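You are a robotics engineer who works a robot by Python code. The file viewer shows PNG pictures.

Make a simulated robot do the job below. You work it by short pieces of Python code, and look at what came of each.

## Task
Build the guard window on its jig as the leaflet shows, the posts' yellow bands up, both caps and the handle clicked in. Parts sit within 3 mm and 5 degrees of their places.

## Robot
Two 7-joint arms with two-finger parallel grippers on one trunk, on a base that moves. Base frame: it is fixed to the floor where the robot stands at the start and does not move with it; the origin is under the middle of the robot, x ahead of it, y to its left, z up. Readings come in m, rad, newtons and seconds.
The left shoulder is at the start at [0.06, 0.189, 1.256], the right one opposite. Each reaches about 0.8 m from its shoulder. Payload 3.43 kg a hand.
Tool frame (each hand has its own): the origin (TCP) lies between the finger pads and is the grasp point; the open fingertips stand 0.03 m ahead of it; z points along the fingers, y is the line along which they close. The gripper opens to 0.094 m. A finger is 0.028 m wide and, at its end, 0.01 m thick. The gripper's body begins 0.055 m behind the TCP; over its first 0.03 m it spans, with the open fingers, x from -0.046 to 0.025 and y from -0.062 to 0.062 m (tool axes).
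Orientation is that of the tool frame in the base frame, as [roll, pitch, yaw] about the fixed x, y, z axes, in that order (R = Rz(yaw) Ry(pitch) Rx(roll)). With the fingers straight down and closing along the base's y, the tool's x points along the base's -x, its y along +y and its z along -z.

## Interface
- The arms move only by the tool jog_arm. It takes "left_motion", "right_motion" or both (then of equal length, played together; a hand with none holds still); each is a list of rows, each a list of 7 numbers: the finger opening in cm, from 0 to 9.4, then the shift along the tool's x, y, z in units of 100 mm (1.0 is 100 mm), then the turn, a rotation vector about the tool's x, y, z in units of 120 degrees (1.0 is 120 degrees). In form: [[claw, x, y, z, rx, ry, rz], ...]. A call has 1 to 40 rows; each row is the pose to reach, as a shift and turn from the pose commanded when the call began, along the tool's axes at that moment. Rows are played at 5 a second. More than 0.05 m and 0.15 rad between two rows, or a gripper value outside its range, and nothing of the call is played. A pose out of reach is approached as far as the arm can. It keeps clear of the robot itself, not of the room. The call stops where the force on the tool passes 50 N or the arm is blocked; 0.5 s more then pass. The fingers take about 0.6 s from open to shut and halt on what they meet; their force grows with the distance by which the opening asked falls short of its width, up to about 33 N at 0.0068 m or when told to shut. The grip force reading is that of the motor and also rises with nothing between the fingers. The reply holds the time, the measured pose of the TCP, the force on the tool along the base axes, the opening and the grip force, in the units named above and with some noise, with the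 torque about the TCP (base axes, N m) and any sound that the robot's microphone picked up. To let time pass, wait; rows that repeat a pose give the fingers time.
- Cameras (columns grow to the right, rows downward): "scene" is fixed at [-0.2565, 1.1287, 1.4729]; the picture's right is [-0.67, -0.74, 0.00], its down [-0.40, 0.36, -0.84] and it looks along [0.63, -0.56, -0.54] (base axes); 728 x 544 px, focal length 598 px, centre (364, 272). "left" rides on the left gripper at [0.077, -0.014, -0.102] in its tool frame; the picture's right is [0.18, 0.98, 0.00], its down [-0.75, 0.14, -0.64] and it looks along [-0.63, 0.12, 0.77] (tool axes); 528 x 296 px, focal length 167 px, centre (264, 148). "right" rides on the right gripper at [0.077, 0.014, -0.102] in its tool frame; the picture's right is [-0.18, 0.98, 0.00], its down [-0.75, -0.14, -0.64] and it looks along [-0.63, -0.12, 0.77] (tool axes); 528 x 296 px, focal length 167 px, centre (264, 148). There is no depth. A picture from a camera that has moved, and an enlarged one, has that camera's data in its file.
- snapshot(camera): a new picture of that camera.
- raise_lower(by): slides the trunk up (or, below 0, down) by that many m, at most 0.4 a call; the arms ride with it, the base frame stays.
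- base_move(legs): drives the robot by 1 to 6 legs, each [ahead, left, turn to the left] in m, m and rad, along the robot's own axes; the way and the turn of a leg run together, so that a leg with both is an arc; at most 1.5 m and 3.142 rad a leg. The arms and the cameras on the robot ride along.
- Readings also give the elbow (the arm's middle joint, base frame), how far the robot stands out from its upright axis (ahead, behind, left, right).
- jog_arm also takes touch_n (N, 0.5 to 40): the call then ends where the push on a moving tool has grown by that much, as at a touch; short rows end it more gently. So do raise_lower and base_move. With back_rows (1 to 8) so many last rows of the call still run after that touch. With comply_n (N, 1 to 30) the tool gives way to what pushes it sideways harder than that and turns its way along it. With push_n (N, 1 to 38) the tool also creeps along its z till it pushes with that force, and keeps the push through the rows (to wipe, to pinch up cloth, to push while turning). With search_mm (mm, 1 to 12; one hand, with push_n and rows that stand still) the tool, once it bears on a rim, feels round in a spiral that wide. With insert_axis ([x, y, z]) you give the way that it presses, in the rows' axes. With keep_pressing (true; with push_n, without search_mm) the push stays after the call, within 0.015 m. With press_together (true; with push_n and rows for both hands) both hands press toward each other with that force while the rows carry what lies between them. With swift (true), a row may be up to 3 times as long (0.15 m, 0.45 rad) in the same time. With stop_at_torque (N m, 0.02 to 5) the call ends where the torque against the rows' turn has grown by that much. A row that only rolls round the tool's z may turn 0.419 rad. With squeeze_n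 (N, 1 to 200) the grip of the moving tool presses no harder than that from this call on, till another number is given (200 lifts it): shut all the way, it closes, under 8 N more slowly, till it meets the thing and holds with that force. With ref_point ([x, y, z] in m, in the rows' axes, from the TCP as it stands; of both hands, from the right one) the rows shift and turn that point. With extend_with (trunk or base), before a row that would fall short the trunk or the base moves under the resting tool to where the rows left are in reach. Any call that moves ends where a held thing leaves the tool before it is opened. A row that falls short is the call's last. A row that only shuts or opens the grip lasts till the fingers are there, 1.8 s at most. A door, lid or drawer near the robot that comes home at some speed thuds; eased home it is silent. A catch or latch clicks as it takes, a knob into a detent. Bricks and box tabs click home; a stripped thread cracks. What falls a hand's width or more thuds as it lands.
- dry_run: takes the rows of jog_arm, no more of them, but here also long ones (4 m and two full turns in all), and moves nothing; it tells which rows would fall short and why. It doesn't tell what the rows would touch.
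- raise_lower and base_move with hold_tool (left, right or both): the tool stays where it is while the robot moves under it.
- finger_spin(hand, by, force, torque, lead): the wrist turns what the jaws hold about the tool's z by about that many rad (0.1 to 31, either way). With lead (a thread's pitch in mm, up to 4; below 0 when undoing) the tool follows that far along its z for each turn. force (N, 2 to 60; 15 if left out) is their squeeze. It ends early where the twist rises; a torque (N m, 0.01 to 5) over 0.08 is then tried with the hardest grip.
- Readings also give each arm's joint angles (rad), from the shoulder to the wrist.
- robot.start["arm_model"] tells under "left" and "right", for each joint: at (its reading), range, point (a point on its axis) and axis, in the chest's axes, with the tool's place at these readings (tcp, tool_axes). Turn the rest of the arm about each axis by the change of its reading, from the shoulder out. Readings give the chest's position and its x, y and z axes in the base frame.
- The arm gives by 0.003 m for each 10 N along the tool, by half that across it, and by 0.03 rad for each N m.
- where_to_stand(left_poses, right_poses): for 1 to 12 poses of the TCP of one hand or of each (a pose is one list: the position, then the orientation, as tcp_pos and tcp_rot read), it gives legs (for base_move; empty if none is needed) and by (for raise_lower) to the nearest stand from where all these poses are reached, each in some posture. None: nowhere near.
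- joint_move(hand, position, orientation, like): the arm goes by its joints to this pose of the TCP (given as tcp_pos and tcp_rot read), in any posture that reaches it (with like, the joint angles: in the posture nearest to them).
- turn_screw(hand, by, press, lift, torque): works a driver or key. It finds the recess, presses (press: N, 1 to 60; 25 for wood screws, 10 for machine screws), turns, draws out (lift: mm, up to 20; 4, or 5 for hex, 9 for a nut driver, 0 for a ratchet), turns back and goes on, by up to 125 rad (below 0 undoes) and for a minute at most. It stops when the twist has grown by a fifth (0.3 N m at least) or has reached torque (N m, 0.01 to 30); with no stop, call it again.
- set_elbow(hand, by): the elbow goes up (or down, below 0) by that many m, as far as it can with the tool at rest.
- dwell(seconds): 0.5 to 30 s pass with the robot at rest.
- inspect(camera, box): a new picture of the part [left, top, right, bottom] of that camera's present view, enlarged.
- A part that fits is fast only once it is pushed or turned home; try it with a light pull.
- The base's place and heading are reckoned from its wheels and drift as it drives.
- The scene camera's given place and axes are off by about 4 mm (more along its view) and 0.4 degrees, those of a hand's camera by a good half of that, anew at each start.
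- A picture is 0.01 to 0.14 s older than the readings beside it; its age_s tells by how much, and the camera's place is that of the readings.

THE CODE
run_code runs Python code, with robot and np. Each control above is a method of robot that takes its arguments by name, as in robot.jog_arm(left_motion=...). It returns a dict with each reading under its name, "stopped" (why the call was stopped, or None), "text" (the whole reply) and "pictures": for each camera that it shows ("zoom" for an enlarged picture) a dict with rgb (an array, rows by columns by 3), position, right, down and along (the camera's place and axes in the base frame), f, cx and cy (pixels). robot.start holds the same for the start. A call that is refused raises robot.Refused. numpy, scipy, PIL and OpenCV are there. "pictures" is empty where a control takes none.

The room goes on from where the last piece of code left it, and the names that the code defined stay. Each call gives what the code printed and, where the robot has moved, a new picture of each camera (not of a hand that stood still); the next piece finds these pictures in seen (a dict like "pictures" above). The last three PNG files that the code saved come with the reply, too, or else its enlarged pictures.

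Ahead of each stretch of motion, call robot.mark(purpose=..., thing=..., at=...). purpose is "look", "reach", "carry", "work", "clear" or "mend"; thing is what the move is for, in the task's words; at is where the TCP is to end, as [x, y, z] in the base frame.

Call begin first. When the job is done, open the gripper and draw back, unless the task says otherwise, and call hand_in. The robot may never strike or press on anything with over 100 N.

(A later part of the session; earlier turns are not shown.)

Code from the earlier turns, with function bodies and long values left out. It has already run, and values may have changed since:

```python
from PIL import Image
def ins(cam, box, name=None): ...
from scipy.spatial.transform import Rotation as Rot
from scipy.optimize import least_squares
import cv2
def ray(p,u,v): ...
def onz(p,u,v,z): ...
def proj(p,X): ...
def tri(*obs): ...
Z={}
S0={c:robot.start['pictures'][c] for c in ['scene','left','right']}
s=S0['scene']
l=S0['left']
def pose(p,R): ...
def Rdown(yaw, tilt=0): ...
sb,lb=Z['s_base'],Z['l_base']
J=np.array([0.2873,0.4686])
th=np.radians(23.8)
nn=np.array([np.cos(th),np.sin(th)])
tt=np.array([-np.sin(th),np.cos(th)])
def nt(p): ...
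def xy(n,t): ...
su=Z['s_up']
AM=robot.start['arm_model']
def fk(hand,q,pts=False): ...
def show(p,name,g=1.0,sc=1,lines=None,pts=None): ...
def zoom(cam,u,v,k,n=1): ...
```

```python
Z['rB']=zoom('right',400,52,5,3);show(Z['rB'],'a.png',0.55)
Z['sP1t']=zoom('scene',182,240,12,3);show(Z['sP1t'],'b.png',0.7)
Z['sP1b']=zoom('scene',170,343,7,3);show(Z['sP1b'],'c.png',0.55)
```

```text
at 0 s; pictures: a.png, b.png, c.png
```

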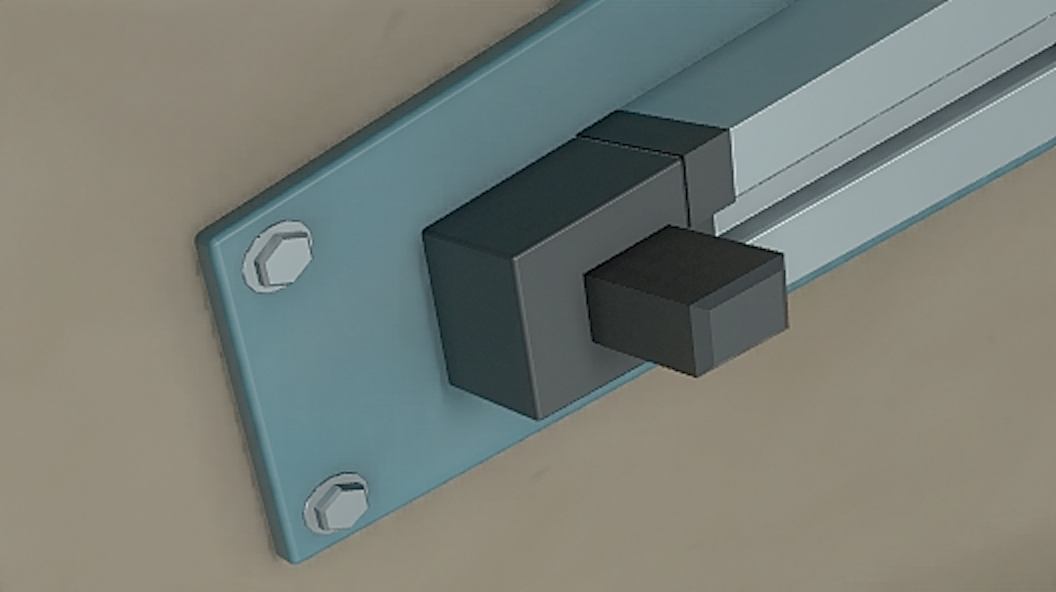

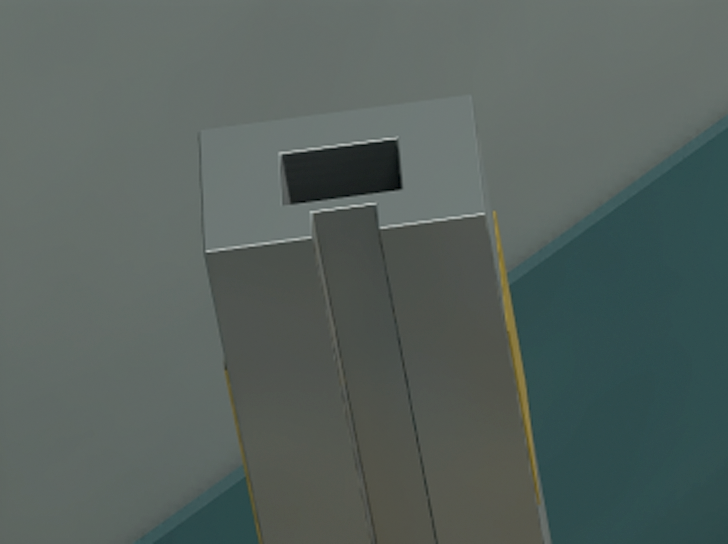

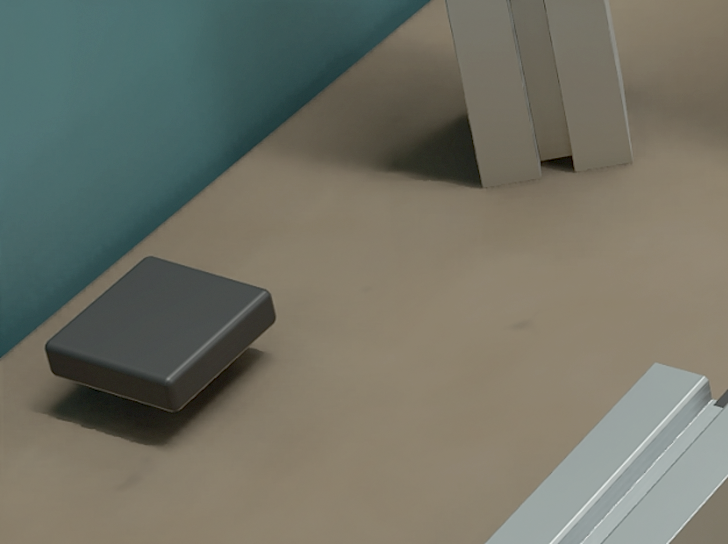

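```python
PAR={}  # name: [value, prior mean, sigma]
def par(n,v,s=None): PAR[n]=[v,v,s if s else 1.0]
for c,sp,sr in [('scene',0.004,0.006),('left',0.002,0.0035),('right',0.002,0.0035)]:
    for i in range(3): par(f'{c}_p{i}',0,sp*(1.5 if i==2 else 1)); par(f'{c}_r{i}',0,sr)
def Rz(a): c,s_=np.cos(a),np.sin(a); return np.array([[c,-s_,0],[s_,c,0],[0,0,1]])
STAND=0; STC={0:np.zeros(3)}
def odo(P,k):
    # odometry frame -> world
    if k==0: return np.eye(3),np.zeros(3)
    R=Rz(P[f'st{k}_a']); c=STC[k]
    return R, c-R@c+np.array([P[f'st{k}_x'],P[f'st{k}_y'],0])
def cur(): return {k:v[0] for k,v in PAR.items()}
def rv(v):
    return cv2.Rodrigues(np.array(v,float))[0]
def cal(p,P=None):
    if P is None: P=cur()
    c=p['cam'];A=np.array([p['right'],p['down'],p['along']]).T
    pos=p['position']+A@np.array([P[f'{c}_p{i}'] for i in range(3)])
    A=A@rv([P[f'{c}_r{i}'] for i in range(3)])
    if c!='scene':
        k=p.get('pose')
        if k is not None and f'{k}_p0' in P:
            pos=pos+np.array([P[f'{k}_p{i}'] for i in range(3)]);A=rv([P[f'{k}_r{i}'] for i in range(3)])@A
        R,t=odo(P,p.get('stand',0));pos=R@pos+t;A=R@A
    q=dict(p);q.update(position=pos,right=A[:,0],down=A[:,1],along=A[:,2]);return q
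def W(P,obj,loc):
    return Rz(P[obj+'_a'])@np.array(loc,float)+np.array([P[obj+'_x'],P[obj+'_y'],P['zt']])
OBS=[]
def ob(pic,obj,lst,sig=1.5):
    p=Z[pic]
    if p['cam']!='scene':
        k=p.setdefault('pose','ps_'+pic)
        if f'{k}_p0' not in PAR:
            for i in range(3): par(f'{k}_p{i}',0,0.0004);par(f'{k}_r{i}',0,0.001)
    for e,u,v in lst: OBS.append((pic,obj,compile('('+e+')','e','eval'),u,v,sig,e))
def solve(verbose=True,thr=3):
    names=list(PAR);x0=np.array([PAR[n][0] for n in names]);mu=np.array([PAR[n][1] for n in names]);sg=np.array([PAR[n][2] for n in names])
    def f(x):
        P=dict(zip(names,x));cs={};out=[]
        for pic,obj,e,u,v,sig,_ in OBS:
            if pic not in cs: cs[pic]=cal(Z[pic],P)
            loc=eval(e,{},P)
            X=obj(P,loc) if callable(obj) else W(P,obj,loc)
            out.append((proj(cs[pic],X)[0]-(u,v))/sig)
        return np.concatenate(out+[(x-mu)/sg])
    r=least_squares(f,x0,x_scale=np.minimum(sg,0.01),loss='soft_l1',f_scale=2.0)
    C=np.linalg.inv(r.jac.T@r.jac);global SD;SD=dict(zip(names,np.sqrt(np.diag(C))))
    for n,v in zip(names,r.x): PAR[n][0]=v
    res=f(r.x)[:2*len(OBS)].reshape(-1,2)
    print('rms',np.sqrt((res**2).mean()))
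    for o,e in zip(OBS,res):
        if np.linalg.norm(e)>thr: print('  big',o[0],o[6],o[3],o[4],e*o[5])
def pr(*pre):
    print('; '.join(f'{n}={PAR[n][0]:.4f}±{SD[n]:.4f}' for n in PAR if n in SD and (any(n.startswith(q) for q in pre) if pre else not n.startswith('ps_'))))
def obj(n,x,y,a): par(n+'_x',x);par(n+'_y',y);par(n+'_a',np.radians(a))
obj('jig',0.287,0.468,24);par('zt',0.762)
for n,v in dict(w=0.02,L=0.115,hp=0.01,hb=0.05,hs=0.08,s=0.008,t1=0.105,t2=0.125,bn=0.034,bt=0.165,hz=0.016,Lo=0.135,Li=0.095).items(): par(n,v,0.02)
ob('sA','jig',[('w,Lo,hb',300,211),('-w,Lo,hb',440,249),('w,Lo,hp',296,307),('-w,Lo,hp',433,347),('s,t2,hb',356,195),('-s,t2,hb',411,210),('s,t2,hs',360,101),('-s,t2,hs',416,116),('-s,t1,hs',436,79),('bn,bt,hz',212,347),('-bn,bt,hz',448,417),('-w,Li,hb',487,158)])
par('pn',0.046,.02);par('pt',0.177,.02)
ob('sA','jig',[('pn,pt,0',156,405),('-pn,pt,0',474,500),('pn,pt,hp',157,378),('-pn,pt,hp',477,473)],2.5)
ob('sB','jig',[('w,-Lo,hb',257,189),('-w,-Lo,hb',453,233),('s,-t1,hb',274,273),('-s,-t1,hb',355,292),('-s,-t2,hb',378,246),('s,-t1,hs',286,130),('-s,-t1,hs',368,148),('-s,-t2,hs',391,104),('-bn,-bt,hz',543,298),('-w,-Li,hb',398,342),('w,-Li,hb',196,295)],2)
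ob('lA','jig',[('-bn,bt,hz',617,89),('bn,bt,hz',660,304),('-w,Lo,hb',524,213),('w,Lo,hb',555,341),('-w,Lo,hp',522,152),('-w,Li,hb',373,245),('w,Li,hb',412,373),('-w,Li,hp',378,183),('-s,t2,hb',490,264),('-s,t1,hb',430,277),('-s,t2,hs',490,329),('-s,t1,hs',427,343),('s,t2,hs',504,382)])
ob('rB','jig',[('-bn,-bt,hz',288,260),('bn,-bt,hz',346,508),('-w,-Lo,hb',515,259),('w,-Lo,hb',538,421),('-w,-Lo,hp',421,231),('w,-Lo,hp',449,384),('-w,-Li,hb',730,128),('-w,-Li,hp',619,110),('-s,-t2,hb',584,273),('-s,-t1,hb',669,224),('s,-t2,hb',592,341),('-s,-t2,hs',690,305),('-s,-t1,hs',783,253),('s,-t2,hs',696,377)])
obj('p1',0.65,0.75,160)
for n,v in dict(H=0.2,pw=0.02,g=0.005,gd=0.012,b1=0.009,b2=-0.009,bw=0.0085,cw=0.02,ch=0.022).items(): par(n,v,0.03)
ob('sP1t','p1',[('pw,-w,H',206,252),('pw,w,H',485,213),('-pw,w,H',471,95),('-pw,-w,H',200,131),('pw,-g,H',312,237),('pw,g,H',380,228),('gd,-g,H',311,212),('gd,g,H',377,204),('b1,-bw,H',283,205),('b1,bw,H',402,189),('b2,bw,H',398,138),('b2,-bw,H',279,154)],2)
ob('sP1b','p1',[('pw,-w,0',483,187),('pw,w,0',630,164)])
obj('c1',0.625,0.87,25);obj('c2',0.314,0.657,-40)
ob('sP1b','c1',[('cw,cw,ch',44,346),('-cw,cw,ch',170,383),('-cw,-cw,ch',273,291),('cw,-cw,ch',148,254)],2)
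Z['s_near']['cam']='scene'
ob('s_near','c2',[('cw,cw,ch',96,248),('cw,-cw,ch',221,242),('-cw,-cw,ch',229,324),('-cw,cw,ch',100,331)],2)
ob('lA','c2',[('-cw,-cw,ch',703,425),('-cw,cw,ch',779,506),('cw,cw,ch',677,573),('cw,-cw,ch',600,494)],2)
solve();pr()
```

```text
rms 0.4691178954494786
scene_p0=0.0009±0.0029; scene_r0=0.0073±0.0029; scene_p1=0.0006±0.0028; scene_r1=0.0059±0.0025; scene_p2=0.0049±0.0046; scene_r2=0.0056±0.0021; left_p0=0.0009±0.0018; left_r0=-0.0007±0.0027; left_p1=-0.0002±0.0016; left_r1=0.0021±0.0030; left_p2=-0.0015±0.0023; left_r2=-0.0004±0.0027; right_p0=-0.0003±0.0019; right_r0=-0.0014±0.0024; right_p1=0.0006±0.0017; right_r1=0.0004±0.0029; right_p2=0.0010±0.0024; right_r2=0.0002±0.0027; jig_x=0.2825±0.0022; jig_y=0.4656±0.0019; jig_a=0.4250±0.0028; zt=0.7772±0.0036; w=0.0196±0.0001; L=0.1150±0.0200; hp=0.0100±0.0009; hb=0.0448±0.0010; hs=0.0776±0.0011; s=0.0078±0.0001; t1=0.1120±0.0006; t2=0.1280±0.0007; bn=0.0330±0.0002; bt=0.1679±0.0008; hz=0.0150±0.0009; Lo=0.1397±0.0007; Li=0.0998±0.0006; pn=0.0445±0.0004; pt=0.1790±0.0011; p1_x=0.6466±0.0038; p1_y=0.7391±0.0032; p1_a=2.6923±0.0060; H=0.1996±0.0012; pw=0.0196±0.0003; g=0.0047±0.0001; gd=0.0118±0.0005; b1=0.0082±0.0005; b2=-0.0085±0.0006; bw=0.0085±0.0002; cw=0.0195±0.0002; ch=0.0212±0.0012; c1_x=0.6171±0.0036; c1_y=0.8626±0.0036; c1_a=0.4471±0.0110; c2_x=0.3045±0.0023; c2_y=0.6561±0.0023; c2_a=-0.6716±0.0098
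at 0 s; pictures: none, as the robot has not moved
```

```python
Z['s_post2']['cam']='scene'
obj('p2',0.80,0.16,-40)
ob('s_post2','p2',[('pw,w,H',302,246),('-pw,w,H',263,305),('pw,-w,H',471,257),('pw,g,H',366,250),('b1,bw,H',340,266),('b2,bw,H',324,291)],2)
Z['sR1']=zoom('scene',155,448,12,3);show(Z['sR1'],'a.png',0.5)
Z['sR2']=zoom('scene',262,392,6,3);show(Z['sR2'],'b.png',0.7)
Z['sR3']=zoom('scene',215,499,6,3);show(Z['sR3'],'c.png',0.6)
```

```text
at 0 s; pictures: a.png, b.png, c.png
```

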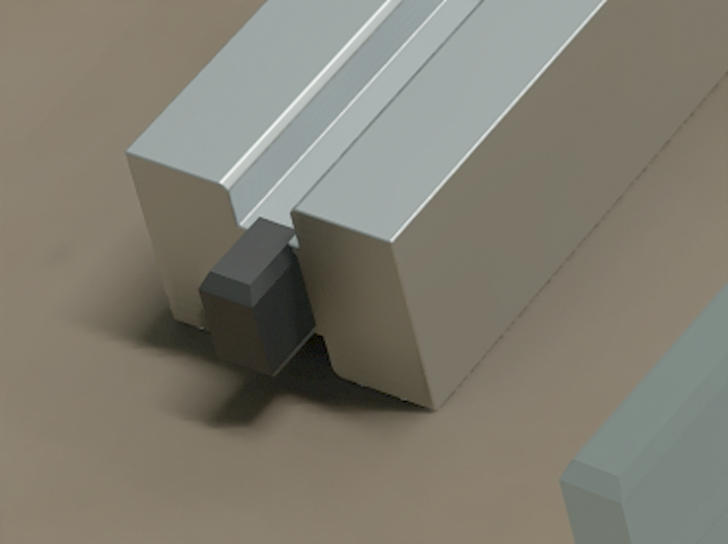

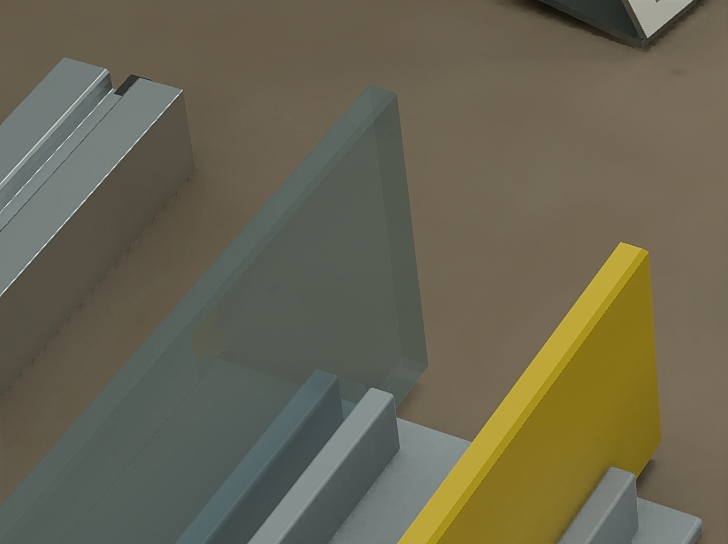

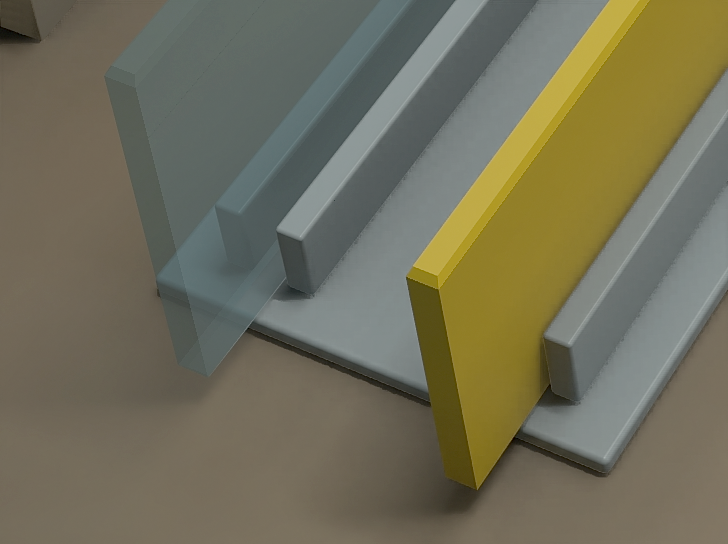

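```python
Z['sH']=zoom('scene',456,256,10,3);show(Z['sH'],'a.png',0.7)
p=zoom('scene',335,235,12,2);show(p,'b.png',0.7)
p=zoom('scene',372,165,10,2);show(p,'c.png',0.7)
```

```text
at 0 s; pictures: a.png, b.png, c.png
```

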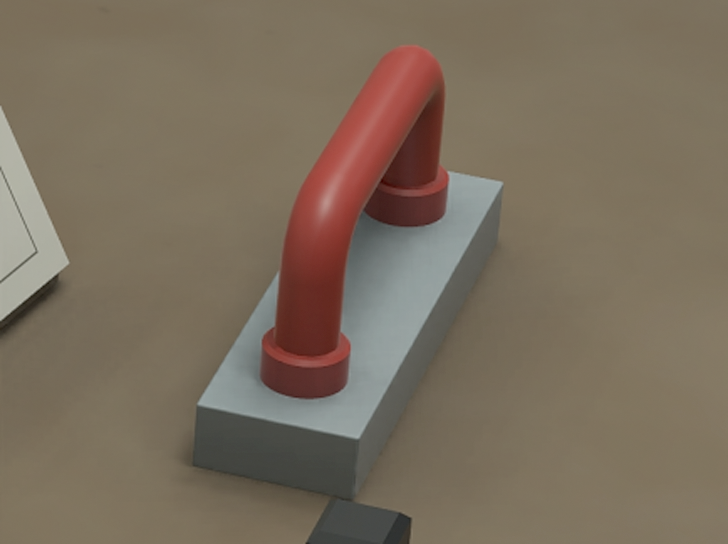

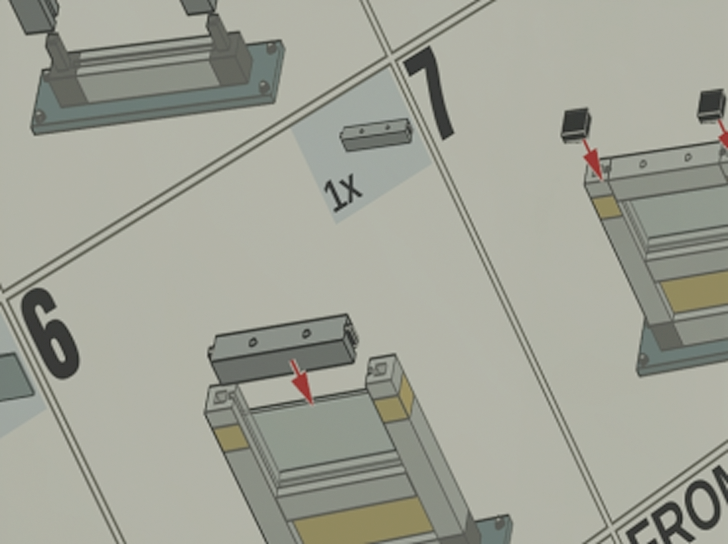

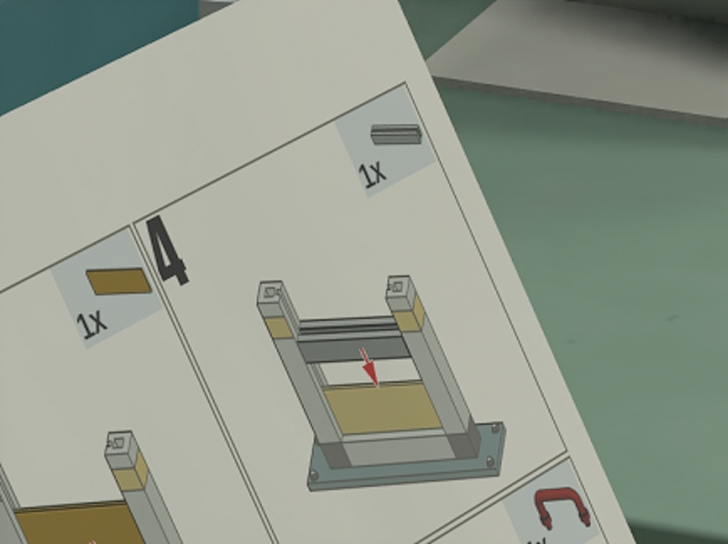

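```python
obj('mr',0.44,0.87,24);obj('ye',0.26,0.83,24);obj('pa',0.33,0.86,24);obj('ha',0.46,0.2,24)
for n,v in dict(rl=0.098,rh=0.035,tw=0.004,tl=0.106,tz=0.025,yw=0.004,yl=0.107,yh=0.07,ph=0.095,kw=0.017,kl=0.06,kh=0.015,hl=0.04).items(): par(n,v,0.02)
par('yb',0.006,0.001)
ob('sR1','mr',[('w,rl,rh',127,152),('-w,rl,rh',393,241),('-w,rl,0',436,410),('w,rl,0',174,319),('tw,tl,tz',199,289),('-tw,tl,tz',252,305),('-tw,tl,rh-tz',273,373)],2)
ob('sR2','mr',[('w,-rl,rh',65,57),('-w,-rl,rh',183,89),('-w,-rl,0',195,172)])
ob('sR3','ye',[('yw,yl,yh',406,277),('-yw,yl,yh',439,288),('yw,yl,yb',446,478),('-yw,yl,yb',478,490)])
ob('sR2','ye',[('-yw,-yl,yh',649,251),('-yw,-yl,yb',661,441)])
ob('sR3','pa',[('yw,yl,ph',105,76),('-yw,yl,ph',134,85),('yw,yl,yb',178,366),('-yw,yl,yb',209,377)])
ob('sR2','pa',[('-yw,-yl,ph',397,93),('-yw,-yl,yb',428,364)])
ob('sH','ha',[('kw,kl,kh',197,405),('-kw,kl,kh',360,438),('-kw,kl,0',353,498),('kw,kl,0',193,464),('-kw,-kl,kh',503,182)],2)
ob('sH','ha',[('0,hl,kh',305,370),('0,-hl,kh',406,202)],3)
solve();pr()
P=cur();J=np.array([P['jig_x'],P['jig_y']]);th=P['jig_a'];nn=np.array([np.cos(th),np.sin(th)]); tt=np.array([-np.sin(th),np.cos(th)])
for o in ['p1','p2','c1','c2','mr','ye','pa','ha']: print(o,nt([P[o+'_x'],P[o+'_y']]),round(np.degrees(P[o+'_a']-th),1))
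s=dict(S0['scene'],cam='scene');sc_=cal(s)
a=onz(sc_,309,352,P['zt']);b=onz(sc_,426,256,P['zt']);c=onz(sc_,234,318,P['zt']);print('leaf',nt(a),nt(b),nt(c))
for z in [0.98,1.0,1.02,1.04]: print(z,nt(onz(sc_,233,199,z)),nt(onz(sc_,373,132,z)))
print('robot',nt([0,0]),'cam',nt(s['position']))
print('back',nt(onz(sc_,0,455,P['zt'])),nt(onz(sc_,253,245,P['zt'])))
```

```text
rms 0.49605087640599654
scene_p0=0.0011±0.0029; scene_r0=0.0085±0.0025; scene_p1=0.0015±0.0027; scene_r1=0.0058±0.0025; scene_p2=0.0055±0.0046; scene_r2=0.0064±0.0020; left_p0=0.0009±0.0018; left_r0=-0.0010±0.0027; left_p1=-0.0001±0.0016; left_r1=0.0021±0.0030; left_p2=-0.0017±0.0023; left_r2=-0.0003±0.0027; right_p0=-0.0003±0.0019; right_r0=-0.0015±0.0024; right_p1=0.0007±0.0017; right_r1=0.0006±0.0029; right_p2=0.0009±0.0024; right_r2=0.0005±0.0027; jig_x=0.2825±0.0022; jig_y=0.4656±0.0019; jig_a=0.4249±0.0028; zt=0.7778±0.0035; w=0.0197±0.0001; L=0.1150±0.0200; hp=0.0099±0.0009; hb=0.0446±0.0009; hs=0.0773±0.0010; s=0.0078±0.0001; t1=0.1120±0.0006; t2=0.1280±0.0007; bn=0.0330±0.0002; bt=0.1679±0.0009; hz=0.0148±0.0009; Lo=0.1397±0.0007; Li=0.0998±0.0006; pn=0.0445±0.0004; pt=0.1791±0.0011; p1_x=0.6469±0.0037; p1_y=0.7385±0.0032; p1_a=2.6919±0.0059; H=0.1993±0.0012; pw=0.0198±0.0003; g=0.0047±0.0001; gd=0.0118±0.0005; b1=0.0083±0.0005; b2=-0.0085±0.0005; bw=0.0085±0.0001; cw=0.0195±0.0002; ch=0.0211±0.0011; c1_x=0.6172±0.0035; c1_y=0.8620±0.0035; c1_a=0.4467±0.0110; c2_x=0.3044±0.0023; c2_y=0.6561±0.0023; c2_a=-0.6718±0.0098; p2_x=0.7949±0.0049; p2_y=0.1626±0.0042; p2_a=-0.9514±0.0133; mr_x=0.4461±0.0030; mr_y=0.8631±0.0033; mr_a=0.4549±0.0034; ye_x=0.2524±0.0025; ye_y=0.8356±0.0030; ye_a=0.4255±0.0033; pa_x=0.3162±0.0027; pa_y=0.8644±0.0031; pa_a=0.4252±0.0034; ha_x=0.4561±0.0031; ha_y=0.2032±0.0027;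 ha_a=0.4263±0.0052; rl=0.0982±0.0006; rh=0.0299±0.0004; tw=0.0039±0.0002; tl=0.1067±0.0006; tz=0.0209±0.0003; yw=0.0039±0.0001; yl=0.1072±0.0006; yh=0.0723±0.0011; ph=0.1002±0.0012; kw=0.0178±0.0002; kl=0.0601±0.0007; kh=0.0152±0.0005; hl=0.0399±0.0011; yb=0.0060±0.0010
p1 [0.4444 0.0984] 129.9
p2 [ 0.3419 -0.4873] -78.9
c1 [0.4683 0.2232] 1.2
c2 [0.0984 0.1645] -62.8
mr [0.3128 0.2947] 1.7
ye [0.1251 0.3495] 0.0
pa [0.1951 0.3494] 0.0
ha [ 0.0499 -0.3107] 0.1
leaf [0.2059 0.091 ] [ 0.1192 -0.3172] [0.3884 0.0565]
0.98 [ 0.4309 -0.0458] [ 0.3322 -0.5125]
1.0 [ 0.4044 -0.0103] [ 0.3097 -0.4579]
1.02 [0.3778 0.0252] [ 0.2872 -0.4032]
1.04 [0.3513 0.0608] [ 0.2647 -0.3486]
robot [-0.4494 -0.3077] cam [-0.2177  0.8263]
back [0.5136 0.4782] [ 0.5109 -0.2069]
at 0 s; pictures: none, as the robot has not moved
```

```python
def ortho(p,z,n0=-0.2,n1=0.6,t0=-0.6,t1=0.6,res=0.002):
    N,T=np.meshgrid(np.arange(n1,n0,-res),np.arange(t1,t0,-res),indexing='ij')
    X=np.stack([J[0]+N*nn[0]+T*tt[0],J[1]+N*nn[1]+T*tt[1],np.full_like(N,z)],-1)
    uv=proj(p,X.reshape(-1,3)).reshape(*N.shape,2).astype(np.float32)-0.5
    return cv2.remap(p['rgb'],uv[...,0],uv[...,1],cv2.INTER_CUBIC)
ims=[ortho(cal(dict(S0[c],cam=c)),P['zt']) for c in ['scene','left','right']]
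Image.fromarray(np.vstack(ims)).save('a.png')
```

```text
at 0 s; pictures: a.png
```

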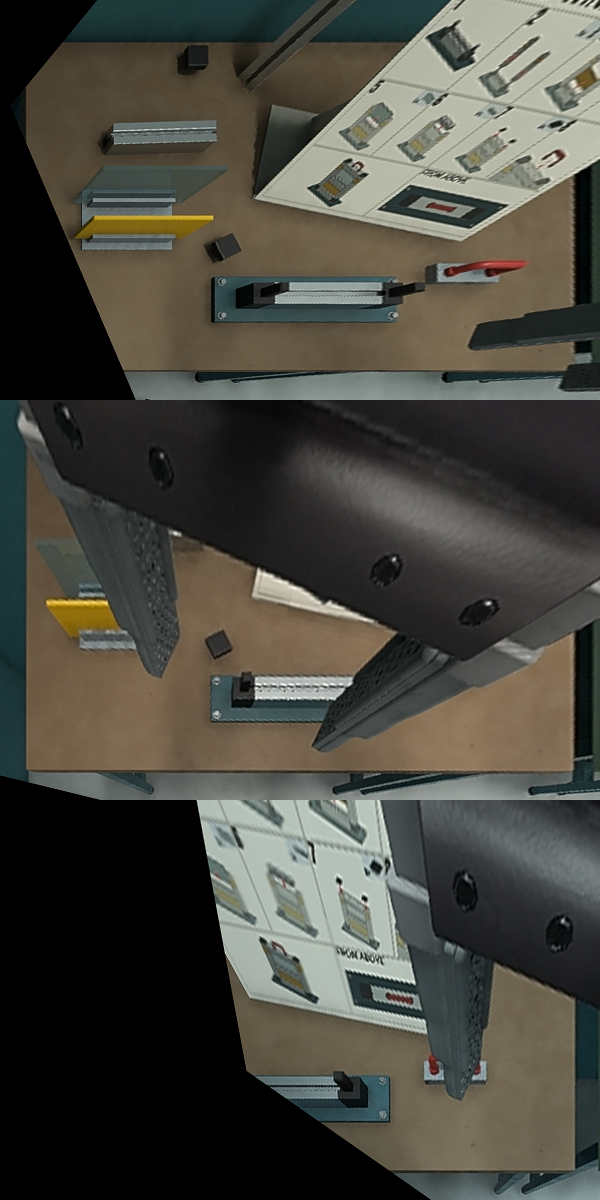

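```python
LAST=dict(robot.start)
def upd(r,quiet=False):
    global LAST
    LAST.update({k:v for k,v in r.items() if k not in('pictures',)})
    if not quiet: print(r['text'])
    return r
def jigT(P=None):
    P=P or cur(); return Rz(P['jig_a']),np.array([P['jig_x'],P['jig_y'],P['zt']])
def j2o(p,R=None,P=None,k=None):
    P=P or cur();A,a=jigT(P);B,b=odo(P,STAND if k is None else k)
    q=B.T@(A@np.array(p,float)+a-b)
    return q if R is None else (q,B.T@A@R)
def o2j(p,R=None,P=None,k=None):
    P=P or cur();A,a=jigT(P);B,b=odo(P,STAND if k is None else k)
    q=A.T@(B@np.array(p,float)+b-a)
    return q if R is None else (q,A.T@B@R)
def tcp(h): return np.array(LAST[h+'_tcp_pos'],float),Rot.from_euler('xyz',LAST[h+'_tcp_rot']).as_matrix()
def tj(h):
    p,R=o2j(*tcp(h)); return p,R
def rep(h):
    p,R=tj(h);B=o2j([0,0,0],np.eye(3))[1]
    print(h,'jig pos',p,'yaw %.2f'%np.degrees(np.arctan2(-R[1,0],-R[0,0])),'z-axis',R[:,2],'F',np.round(B@np.array(LAST[h+'_wrist_force']),1),'M',np.round(B@np.array(LAST[h+'_moment']),2),'w',LAST[h+'_width'],'grip',LAST[h+'_finger_force'])
def row(h,p,R,o):
    p0,R0=tcp(h)
    return [float(o)]+list(map(float,R0.T@(p-p0)*10))+list(map(float,Rot.from_matrix(R0.T@R).as_rotvec()/np.radians(120)))
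def rel(nb,tb,n,t,hh,phi,dz=0): return np.array([n-nb,t-tb,0.778+hh-dz]),Rdown(phi)
for nm,h,a in [('p1','left',(-0.16,0,0.444,0.098,0.175,-50)),('p2','right',(-0.16,0,0.342,-0.487,0.175,101)),
  ('Lsp','left',(-0.28,0,0,0.12+0.1,0.22,90)),('Rsp','right',(-0.28,0,0,-0.12,0.22,-90)),('Rsp hi','right',(-0.28,0,0,-0.12,0.30,-90)),('mid','right',(-0.28,0,0,0,0.11,-90)),('mid hi','right',(-0.28,0,0,0,0.36,-90)),
  ('mr','left',(-0.28,0,0.313,0.295,0.035,90)),('ye','left',(-0.28,0,0.125,0.35,0.07,90)),('top?','right',(-0.12,0,0.44,-0.3,0.035,90))]:
    r=robot.dry_run(**{h+'_motion':[row(h,*rel(*a),7)]}); print(nm,r['text'])
print(r.keys())
```

```text
p1 every row is in reach
p2 every row is in reach
Lsp every row is in reach
Rsp every row is in reach
Rsp hi every row is in reach
mid every row is in reach
mid hi every row is in reach
mr every row is in reach
ye every row is in reach
top? every row is in reach
dict_keys(['stopped', 'text', 'every row is in reach', 'pictures'])
at 0 s; pictures: scene
```

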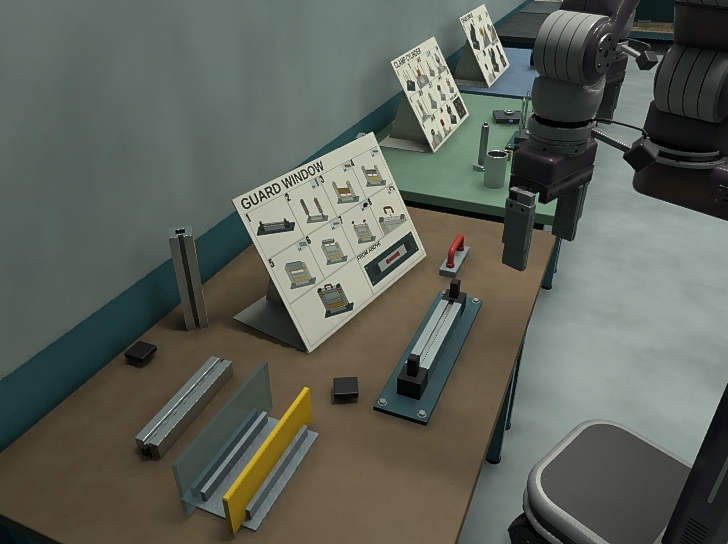

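```python
def mark(purpose,thing,pj): robot.mark(purpose=purpose,thing=thing,at=[round(float(x),4) for x in j2o(pj)])
bx,by,bh=LAST['robot x, y, heading']
goal=j2o([-0.38,0,0])[:2]-[bx,by];a=th-bh
M=np.array([[np.sin(a),-(1-np.cos(a))],[1-np.cos(a),np.sin(a)]])/a
al=np.linalg.solve(M,goal);print(al,a)
mark('reach','posts',[-0.09,0.547,0.363])
r=upd(robot.base_move(legs=[[float(al[0]),float(al[1]),float(a)],[0.22,0,0]]))
print(nt(r['robot x, y, heading']))
```

```text
[0.0042 0.3171] 0.4249285357103133
time_s: 4.0
left_tcp_pos: [-0.0137, 0.9312, 1.1401]
left_tcp_rot: [-3.139, -0.001, -2.736]
left_wrist_force: [-0.4, -0.1, 0.3]
left_moment: [-0.03, 0.03, 0.01]
left_width: 0.094
left_finger_force: 0.0
left_joint angles: [1.548, 0.339, 0.133, 1.97, 0.0, 0.7, -1.548]
left_elbow: [0.0616, 0.7409, 1.5315]
right_tcp_pos: [0.3789, 0.5569, 1.1258]
right_tcp_rot: [-3.14, -0.001, -2.736]
right_wrist_force: [0.0, 0.2, -0.6]
right_moment: [-0.01, -0.02, 0.0]
right_width: 0.0941
right_finger_force: 0.1
right_joint angles: [-0.819, 0.211, 0.293, 2.026, 0.0, 0.613, 0.819]
right_elbow: [0.3176, 0.383, 1.5371]
trunk travel left (down, up): [-0.828, 0.162]
robot x, y, heading: [0.1418, 0.4025, 0.413]
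stands out: [0.338, 0.253, 0.609, 0.279]
chest position: [0.1388, 0.4024, 1.255]
chest axes: [[0.9188, 0.3948, -0.0014], [-0.3948, 0.9188, -0.0018], [0.0006, 0.0022, 1.0]]
[-0.1542  0.0005]
at 4 s; pictures: scene, right, left
```

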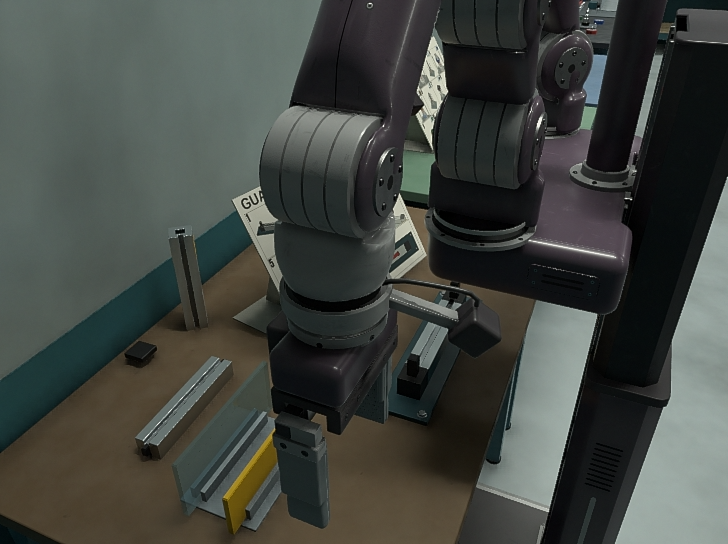

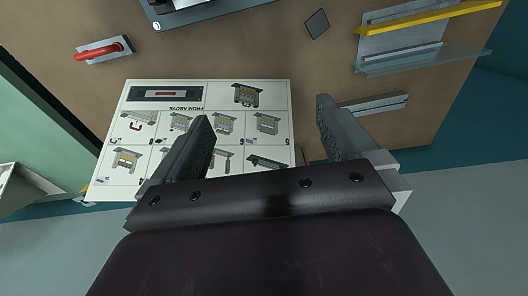

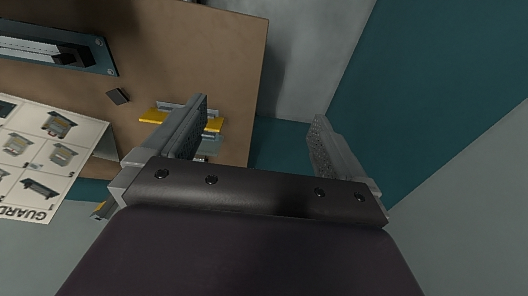

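```python
def newstand(sx=0.004,sa=0.008):
    global STAND
    k=max(STC)+1;STC[k]=np.array([*LAST['robot x, y, heading'][:2],0])
    if STAND==0: d=np.zeros(3);a=0
    else:
        R,t=odo(cur(),STAND);d=R@STC[k]+t-STC[k];a=cur()[f'st{STAND}_a']
    par(f'st{k}_x',d[0],sx);par(f'st{k}_y',d[1],sx);par(f'st{k}_a',a,sa);STAND=k
newstand()
_zoom=zoom
def zoom(cam,u,v,k,n=2):
    p=_zoom(cam,u,v,k,n);p['stand']=STAND
    if cam!='scene': p['pose']='ps_%s%d'%(cam[0],round(LAST['time_s']*10))
    p['tcp']={h:tcp(h) for h in('left','right')}
    return p
def snap(cam):
    p=dict(robot.snapshot(camera=cam)['pictures'][cam]);p['cam']=cam;p['stand']=STAND;return p
def zat(cam,X,k,n=2):
    uv=proj(cal(snap(cam)),X)[0];return zoom(cam,uv[0],uv[1],k,n)
def box(f,x0,x1,y0,y1,z0,z1,col=(255,0,255)):
    c={(i,j,k):f(((x0,x1)[i],(y0,y1)[j],(z0,z1)[k])) for i in(0,1) for j in(0,1) for k in(0,1)}
    return [(c[a],c[b],col) for a in c for b in c if a<b and sum(abs(np.subtract(a,b)))==1]
def model():
    P=cur();w=P['w'];L=[]
    F=lambda o:(lambda l:W(P,o,l))
    for sg in(1,-1):
        L+=box(F('jig'),-w,w,sg*P['Li'],sg*P['Lo'],P['hp'],P['hb'])+box(F('jig'),-P['s'],P['s'],sg*P['t1'],sg*P['t2'],P['hb'],P['hs'])
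    for o in('p1','p2'): L+=box(F(o),-w,w,-w,w,0,P['H'])
    for o in('c1','c2'): L+=box(F(o),-w,w,-w,w,P['ch'],P['ch'])
    L+=box(F('mr'),-w,w,-P['rl'],P['rl'],0,P['rh'])+box(F('ye'),-.004,.004,-P['yl'],P['yl'],P['yb'],P['yh'])+box(F('pa'),-.004,.004,-P['yl'],P['yl'],P['yb'],P['ph'])
    L+=box(F('ha'),-P['kw'],P['kw'],-P['kl'],P['kl'],0,P['kh'])
    return L
Z['l1a']=zoom('left',85,68,3.5);show(cal(Z['l1a']),'a.png',0.55,lines=model())
Z['r1a']=zoom('right',130,42,3.5);show(cal(Z['r1a']),'b.png',0.55,lines=model())
Z['r1b']=zoom('right',400,60,2.4);show(cal(Z['r1b']),'c.png',0.55,lines=model())
```

```text
at 4 s; pictures: a.png, b.png, c.png
```

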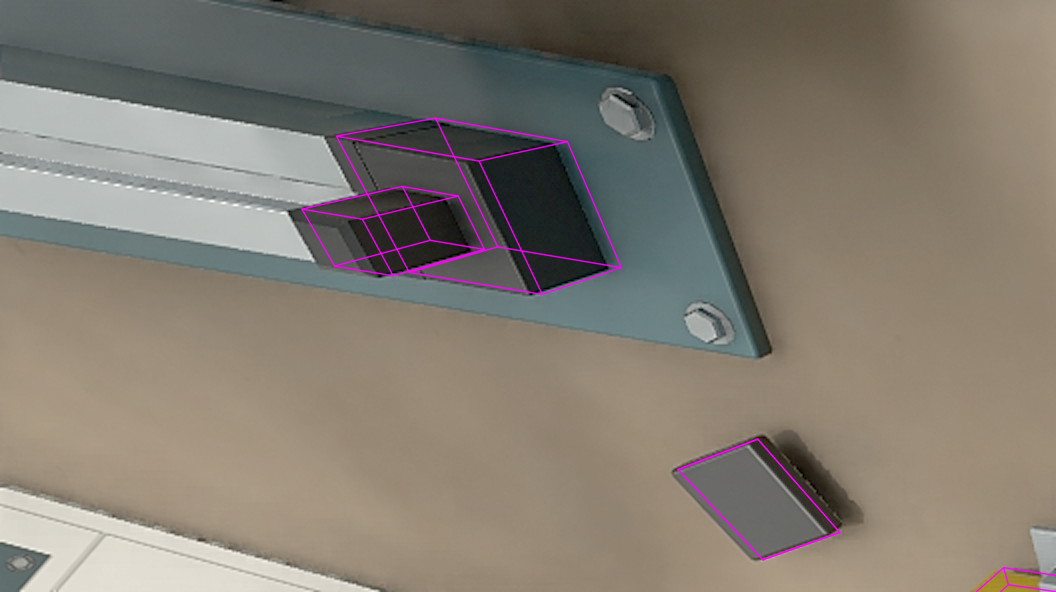

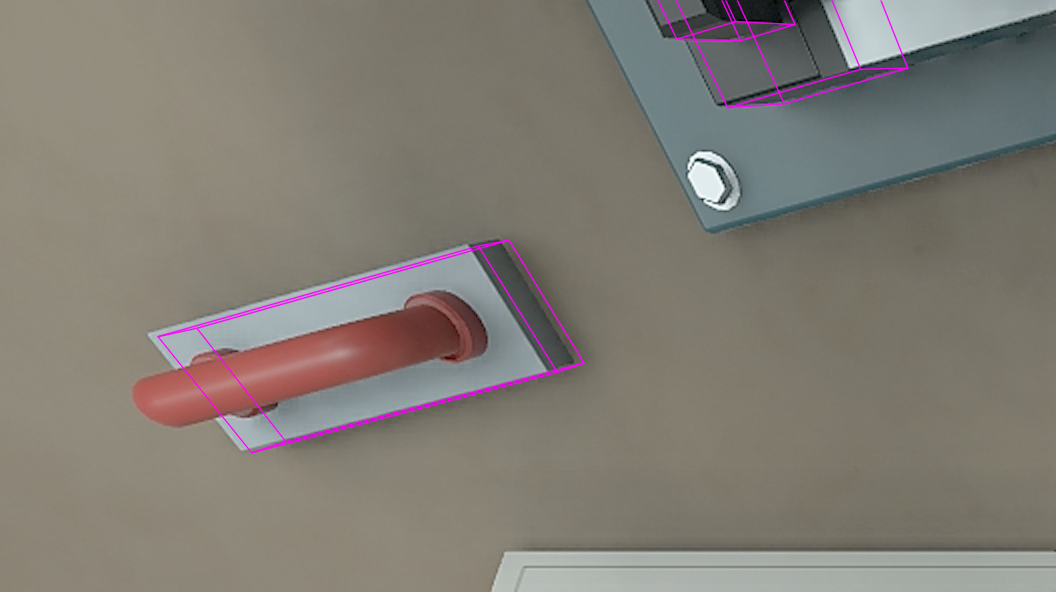

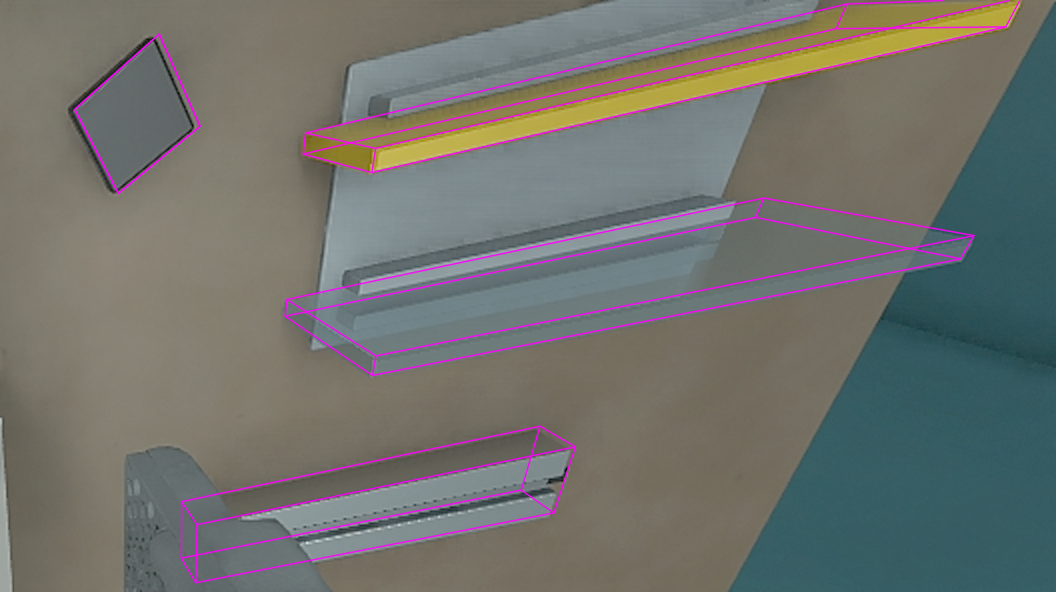

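```python
show(Z['l1a'],'a.png',0.55);show(Z['r1a'],'b.png',0.55)
Z['l1b']=zoom('left',70,200,4);Z['r1c']=zoom('right',100,190,6)
Image.fromarray(np.vstack([Z['l1b']['rgb'],Z['r1c']['rgb']])).save('c.png')
```

```text
at 4 s; pictures: a.png, b.png, c.png
```

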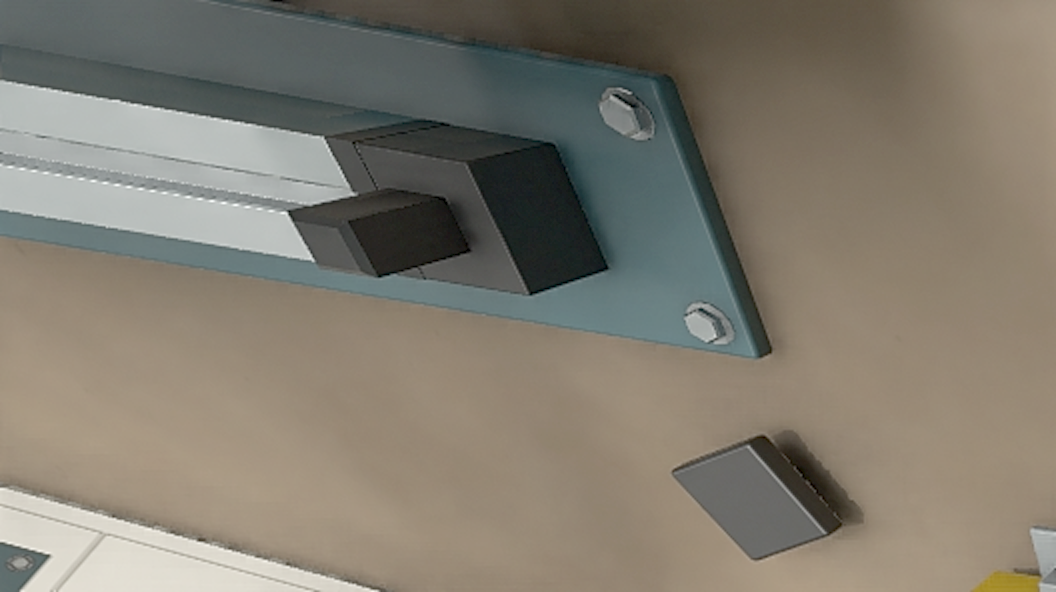

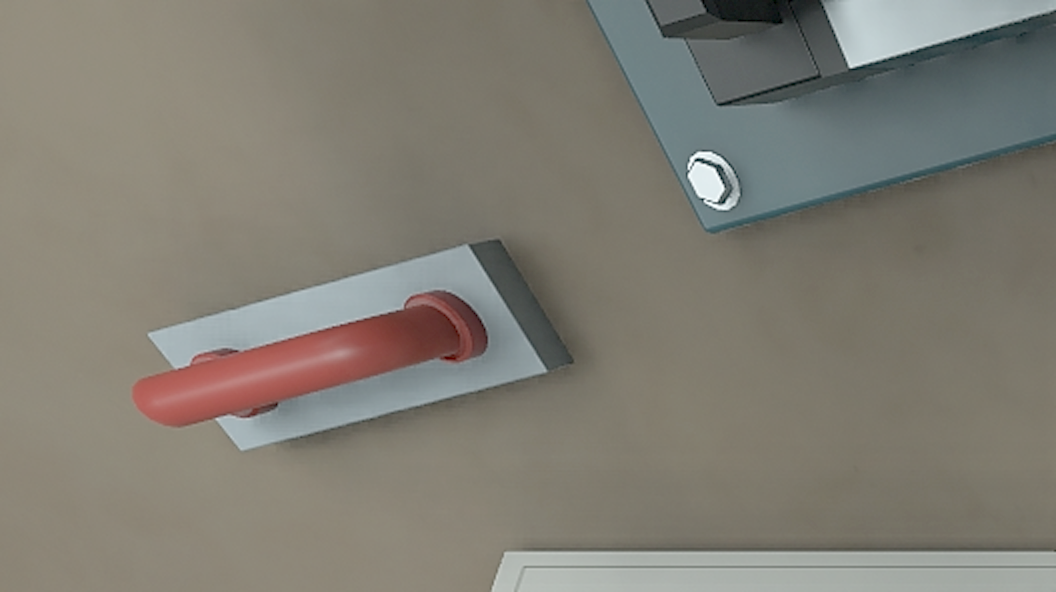

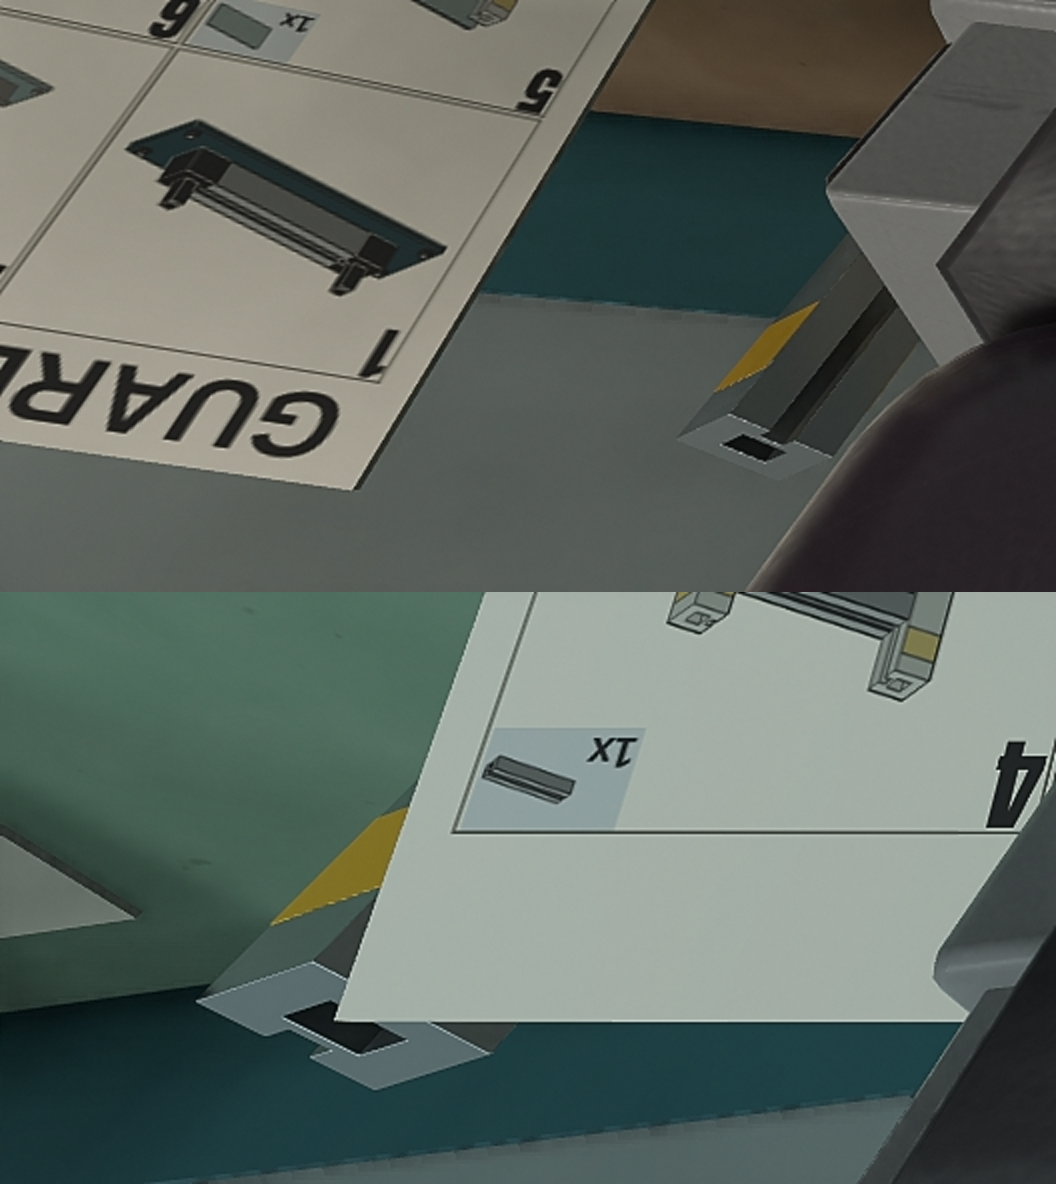

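```python
ob('l1a','jig',[('-bn,bt,hz',618,109),('bn,bt,hz',700,323),('-w,Lo,hb',468,162),('w,Lo,hb',530,296),('-w,Lo,hp',556,143),('w,Lo,hp',609,269),('-w,Li,hb',325,136),('-s,t1,hs',288,211),('-s,t2,hs',349,221),('s,t2,hs',377,277),('s,t2,hb',470,251),('-s,t2,hb',445,197)])
ob('l1a','c2',[('-cw,-cw,ch',750,443),('-cw,cw,ch',828,536),('cw,cw,ch',754,561),('cw,-cw,ch',671,472)],2)
ob('l1b','p1',[('pw,w,H',730,414),('pw,-w,H',832,456),('-pw,w,H',677,440),('-pw,-w,H',778,481)])
ob('r1c','p2',[('pw,w,H',376,497),('pw,-w,H',196,409),('-pw,-w,H',313,369),('-pw,w,H',492,461)],2)
ob('r1a','jig',[('bn,-bt,hz',706,180),('w,-Lo,hb',717,105),('w,-Li,hb',849,68),('s,-t2,hs',663,37)])
ob('r1a','ha',[('-kw,kl,kh',468,244),('kw,kl,kh',547,371),('kw,kl,0',574,363),('-kw,kl,0',500,238),('-kw,-kl,kh',148,333),('kw,-kl,kh',242,450)])
ob('r1b','ye',[('-yw,-yl,yh',372,148),('yw,-yl,yh',371,172),('yw,yl,yh',1005,28)],2)
ob('r1b','pa',[('-yw,yl,ph',972,236),('yw,-yl,ph',371,375)],2)
par('lx',0.276);par('ly',-0.375);par('lz',0.25);par('lx2',0.365);par('ly2',0.04)
ob('r1c','jig',[('lx,ly,lz',335,428)],2);ob('s_post2','jig',[('lx,ly,lz',447,237)],2)
ob('l1b','jig',[('lx2,ly2,lz',353,489)])
import time;t0=time.time();solve();pr();print(time.time()-t0)
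def oj(o):
    P=cur();A,a=jigT(P);return A.T@(W(P,o,[0,0,0])-a),np.degrees(P[o+'_a']-P['jig_a'])
for o in ['p1','p2','c1','c2','mr','ye','pa','ha']: print(o,*oj(o))
```

```text
rms 0.5872388177027177
  big l1a -bn,bt,hz 618 109 [0.1555 6.7359]
scene_p0=0.0019±0.0028; scene_r0=0.0087±0.0012; scene_p1=0.0008±0.0021; scene_r1=0.0053±0.0023; scene_p2=0.0051±0.0037; scene_r2=0.0068±0.0017; left_p0=0.0009±0.0017; left_r0=-0.0005±0.0019; left_p1=0.0001±0.0015; left_r1=0.0026±0.0023; left_p2=-0.0013±0.0021; left_r2=0.0005±0.0020; right_p0=-0.0001±0.0018; right_r0=-0.0015±0.0018; right_p1=0.0006±0.0016; right_r1=0.0013±0.0019; right_p2=0.0011±0.0022; right_r2=0.0013±0.0019; jig_x=0.2822±0.0021; jig_y=0.4656±0.0017; jig_a=0.4249±0.0026; zt=0.7794±0.0028; w=0.0196±0.0001; L=0.1150±0.0200; hp=0.0096±0.0005; hb=0.0441±0.0005; hs=0.0768±0.0006; s=0.0078±0.0001; t1=0.1120±0.0005; t2=0.1280±0.0006; bn=0.0329±0.0002; bt=0.1678±0.0007; hz=0.0144±0.0005; Lo=0.1397±0.0006; Li=0.0999±0.0005; pn=0.0444±0.0004; pt=0.1793±0.0009; p1_x=0.6462±0.0033; p1_y=0.7385±0.0027; p1_a=2.6919±0.0055; H=0.1991±0.0009; pw=0.0198±0.0002; g=0.0047±0.0001; gd=0.0119±0.0005; b1=0.0084±0.0005; b2=-0.0085±0.0005; bw=0.0085±0.0001; cw=0.0194±0.0002; ch=0.0203±0.0008; c1_x=0.6175±0.0033; c1_y=0.8617±0.0030; c1_a=0.4468±0.0110; c2_x=0.3044±0.0022; c2_y=0.6560±0.0021; c2_a=-0.6752±0.0083; p2_x=0.7940±0.0042; p2_y=0.1631±0.0029; p2_a=-0.9517±0.0080; mr_x=0.4454±0.0027; mr_y=0.8630±0.0028; mr_a=0.4551±0.0032; ye_x=0.2516±0.0022; ye_y=0.8357±0.0026; ye_a=0.4255±0.0031; pa_x=0.3152±0.0024; pa_y=0.8645±0.0027; pa_a=0.4253±0.0032; ha_x=0.4550±0.0027; ha_y=0.2044±0.0020; ha_a=0.4246±0.0035; rl=0.0981±0.0005; rh=0.0298±0.0003; tw=0.0039±0.0002; tl=0.1066±0.0005; tz=0.0209±0.0003; yw=0.0039±0.0001; yl=0.1070±0.0005; yh=0.0724±0.0008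; ph=0.1004±0.0008; kw=0.0178±0.0001; kl=0.0596±0.0004; kh=0.0153±0.0004; hl=0.0397±0.0012; yb=0.0063±0.0006; st1_x=-0.0006±0.0012; st1_y=0.0013±0.0018; st1_a=0.0021±0.0024; lx=0.2641±0.0024; ly=-0.3449±0.0048; lz=0.2636±0.0022; lx2=0.3479±0.0050; ly2=0.0674±0.0044
6.0873682498931885
p1 [0.4441 0.0985 0.    ] 129.88854862717236
p2 [ 0.3416 -0.4866  0.    ] -78.87523299064958
c1 [0.4688 0.2226 0.    ] 1.2532626762612846
c2 [0.0987 0.1644 0.    ] -63.036443285285074
mr [0.3125 0.2948 0.    ] 1.7260932493905752
ye [0.1247 0.3498 0.    ] 0.032410864664280475
pa [0.1945 0.3498 0.    ] 0.017921468919201912
ha [ 0.0498 -0.3092  0.    ] -0.021640019790086857
at 4 s; pictures: none, as the robot has not moved
```

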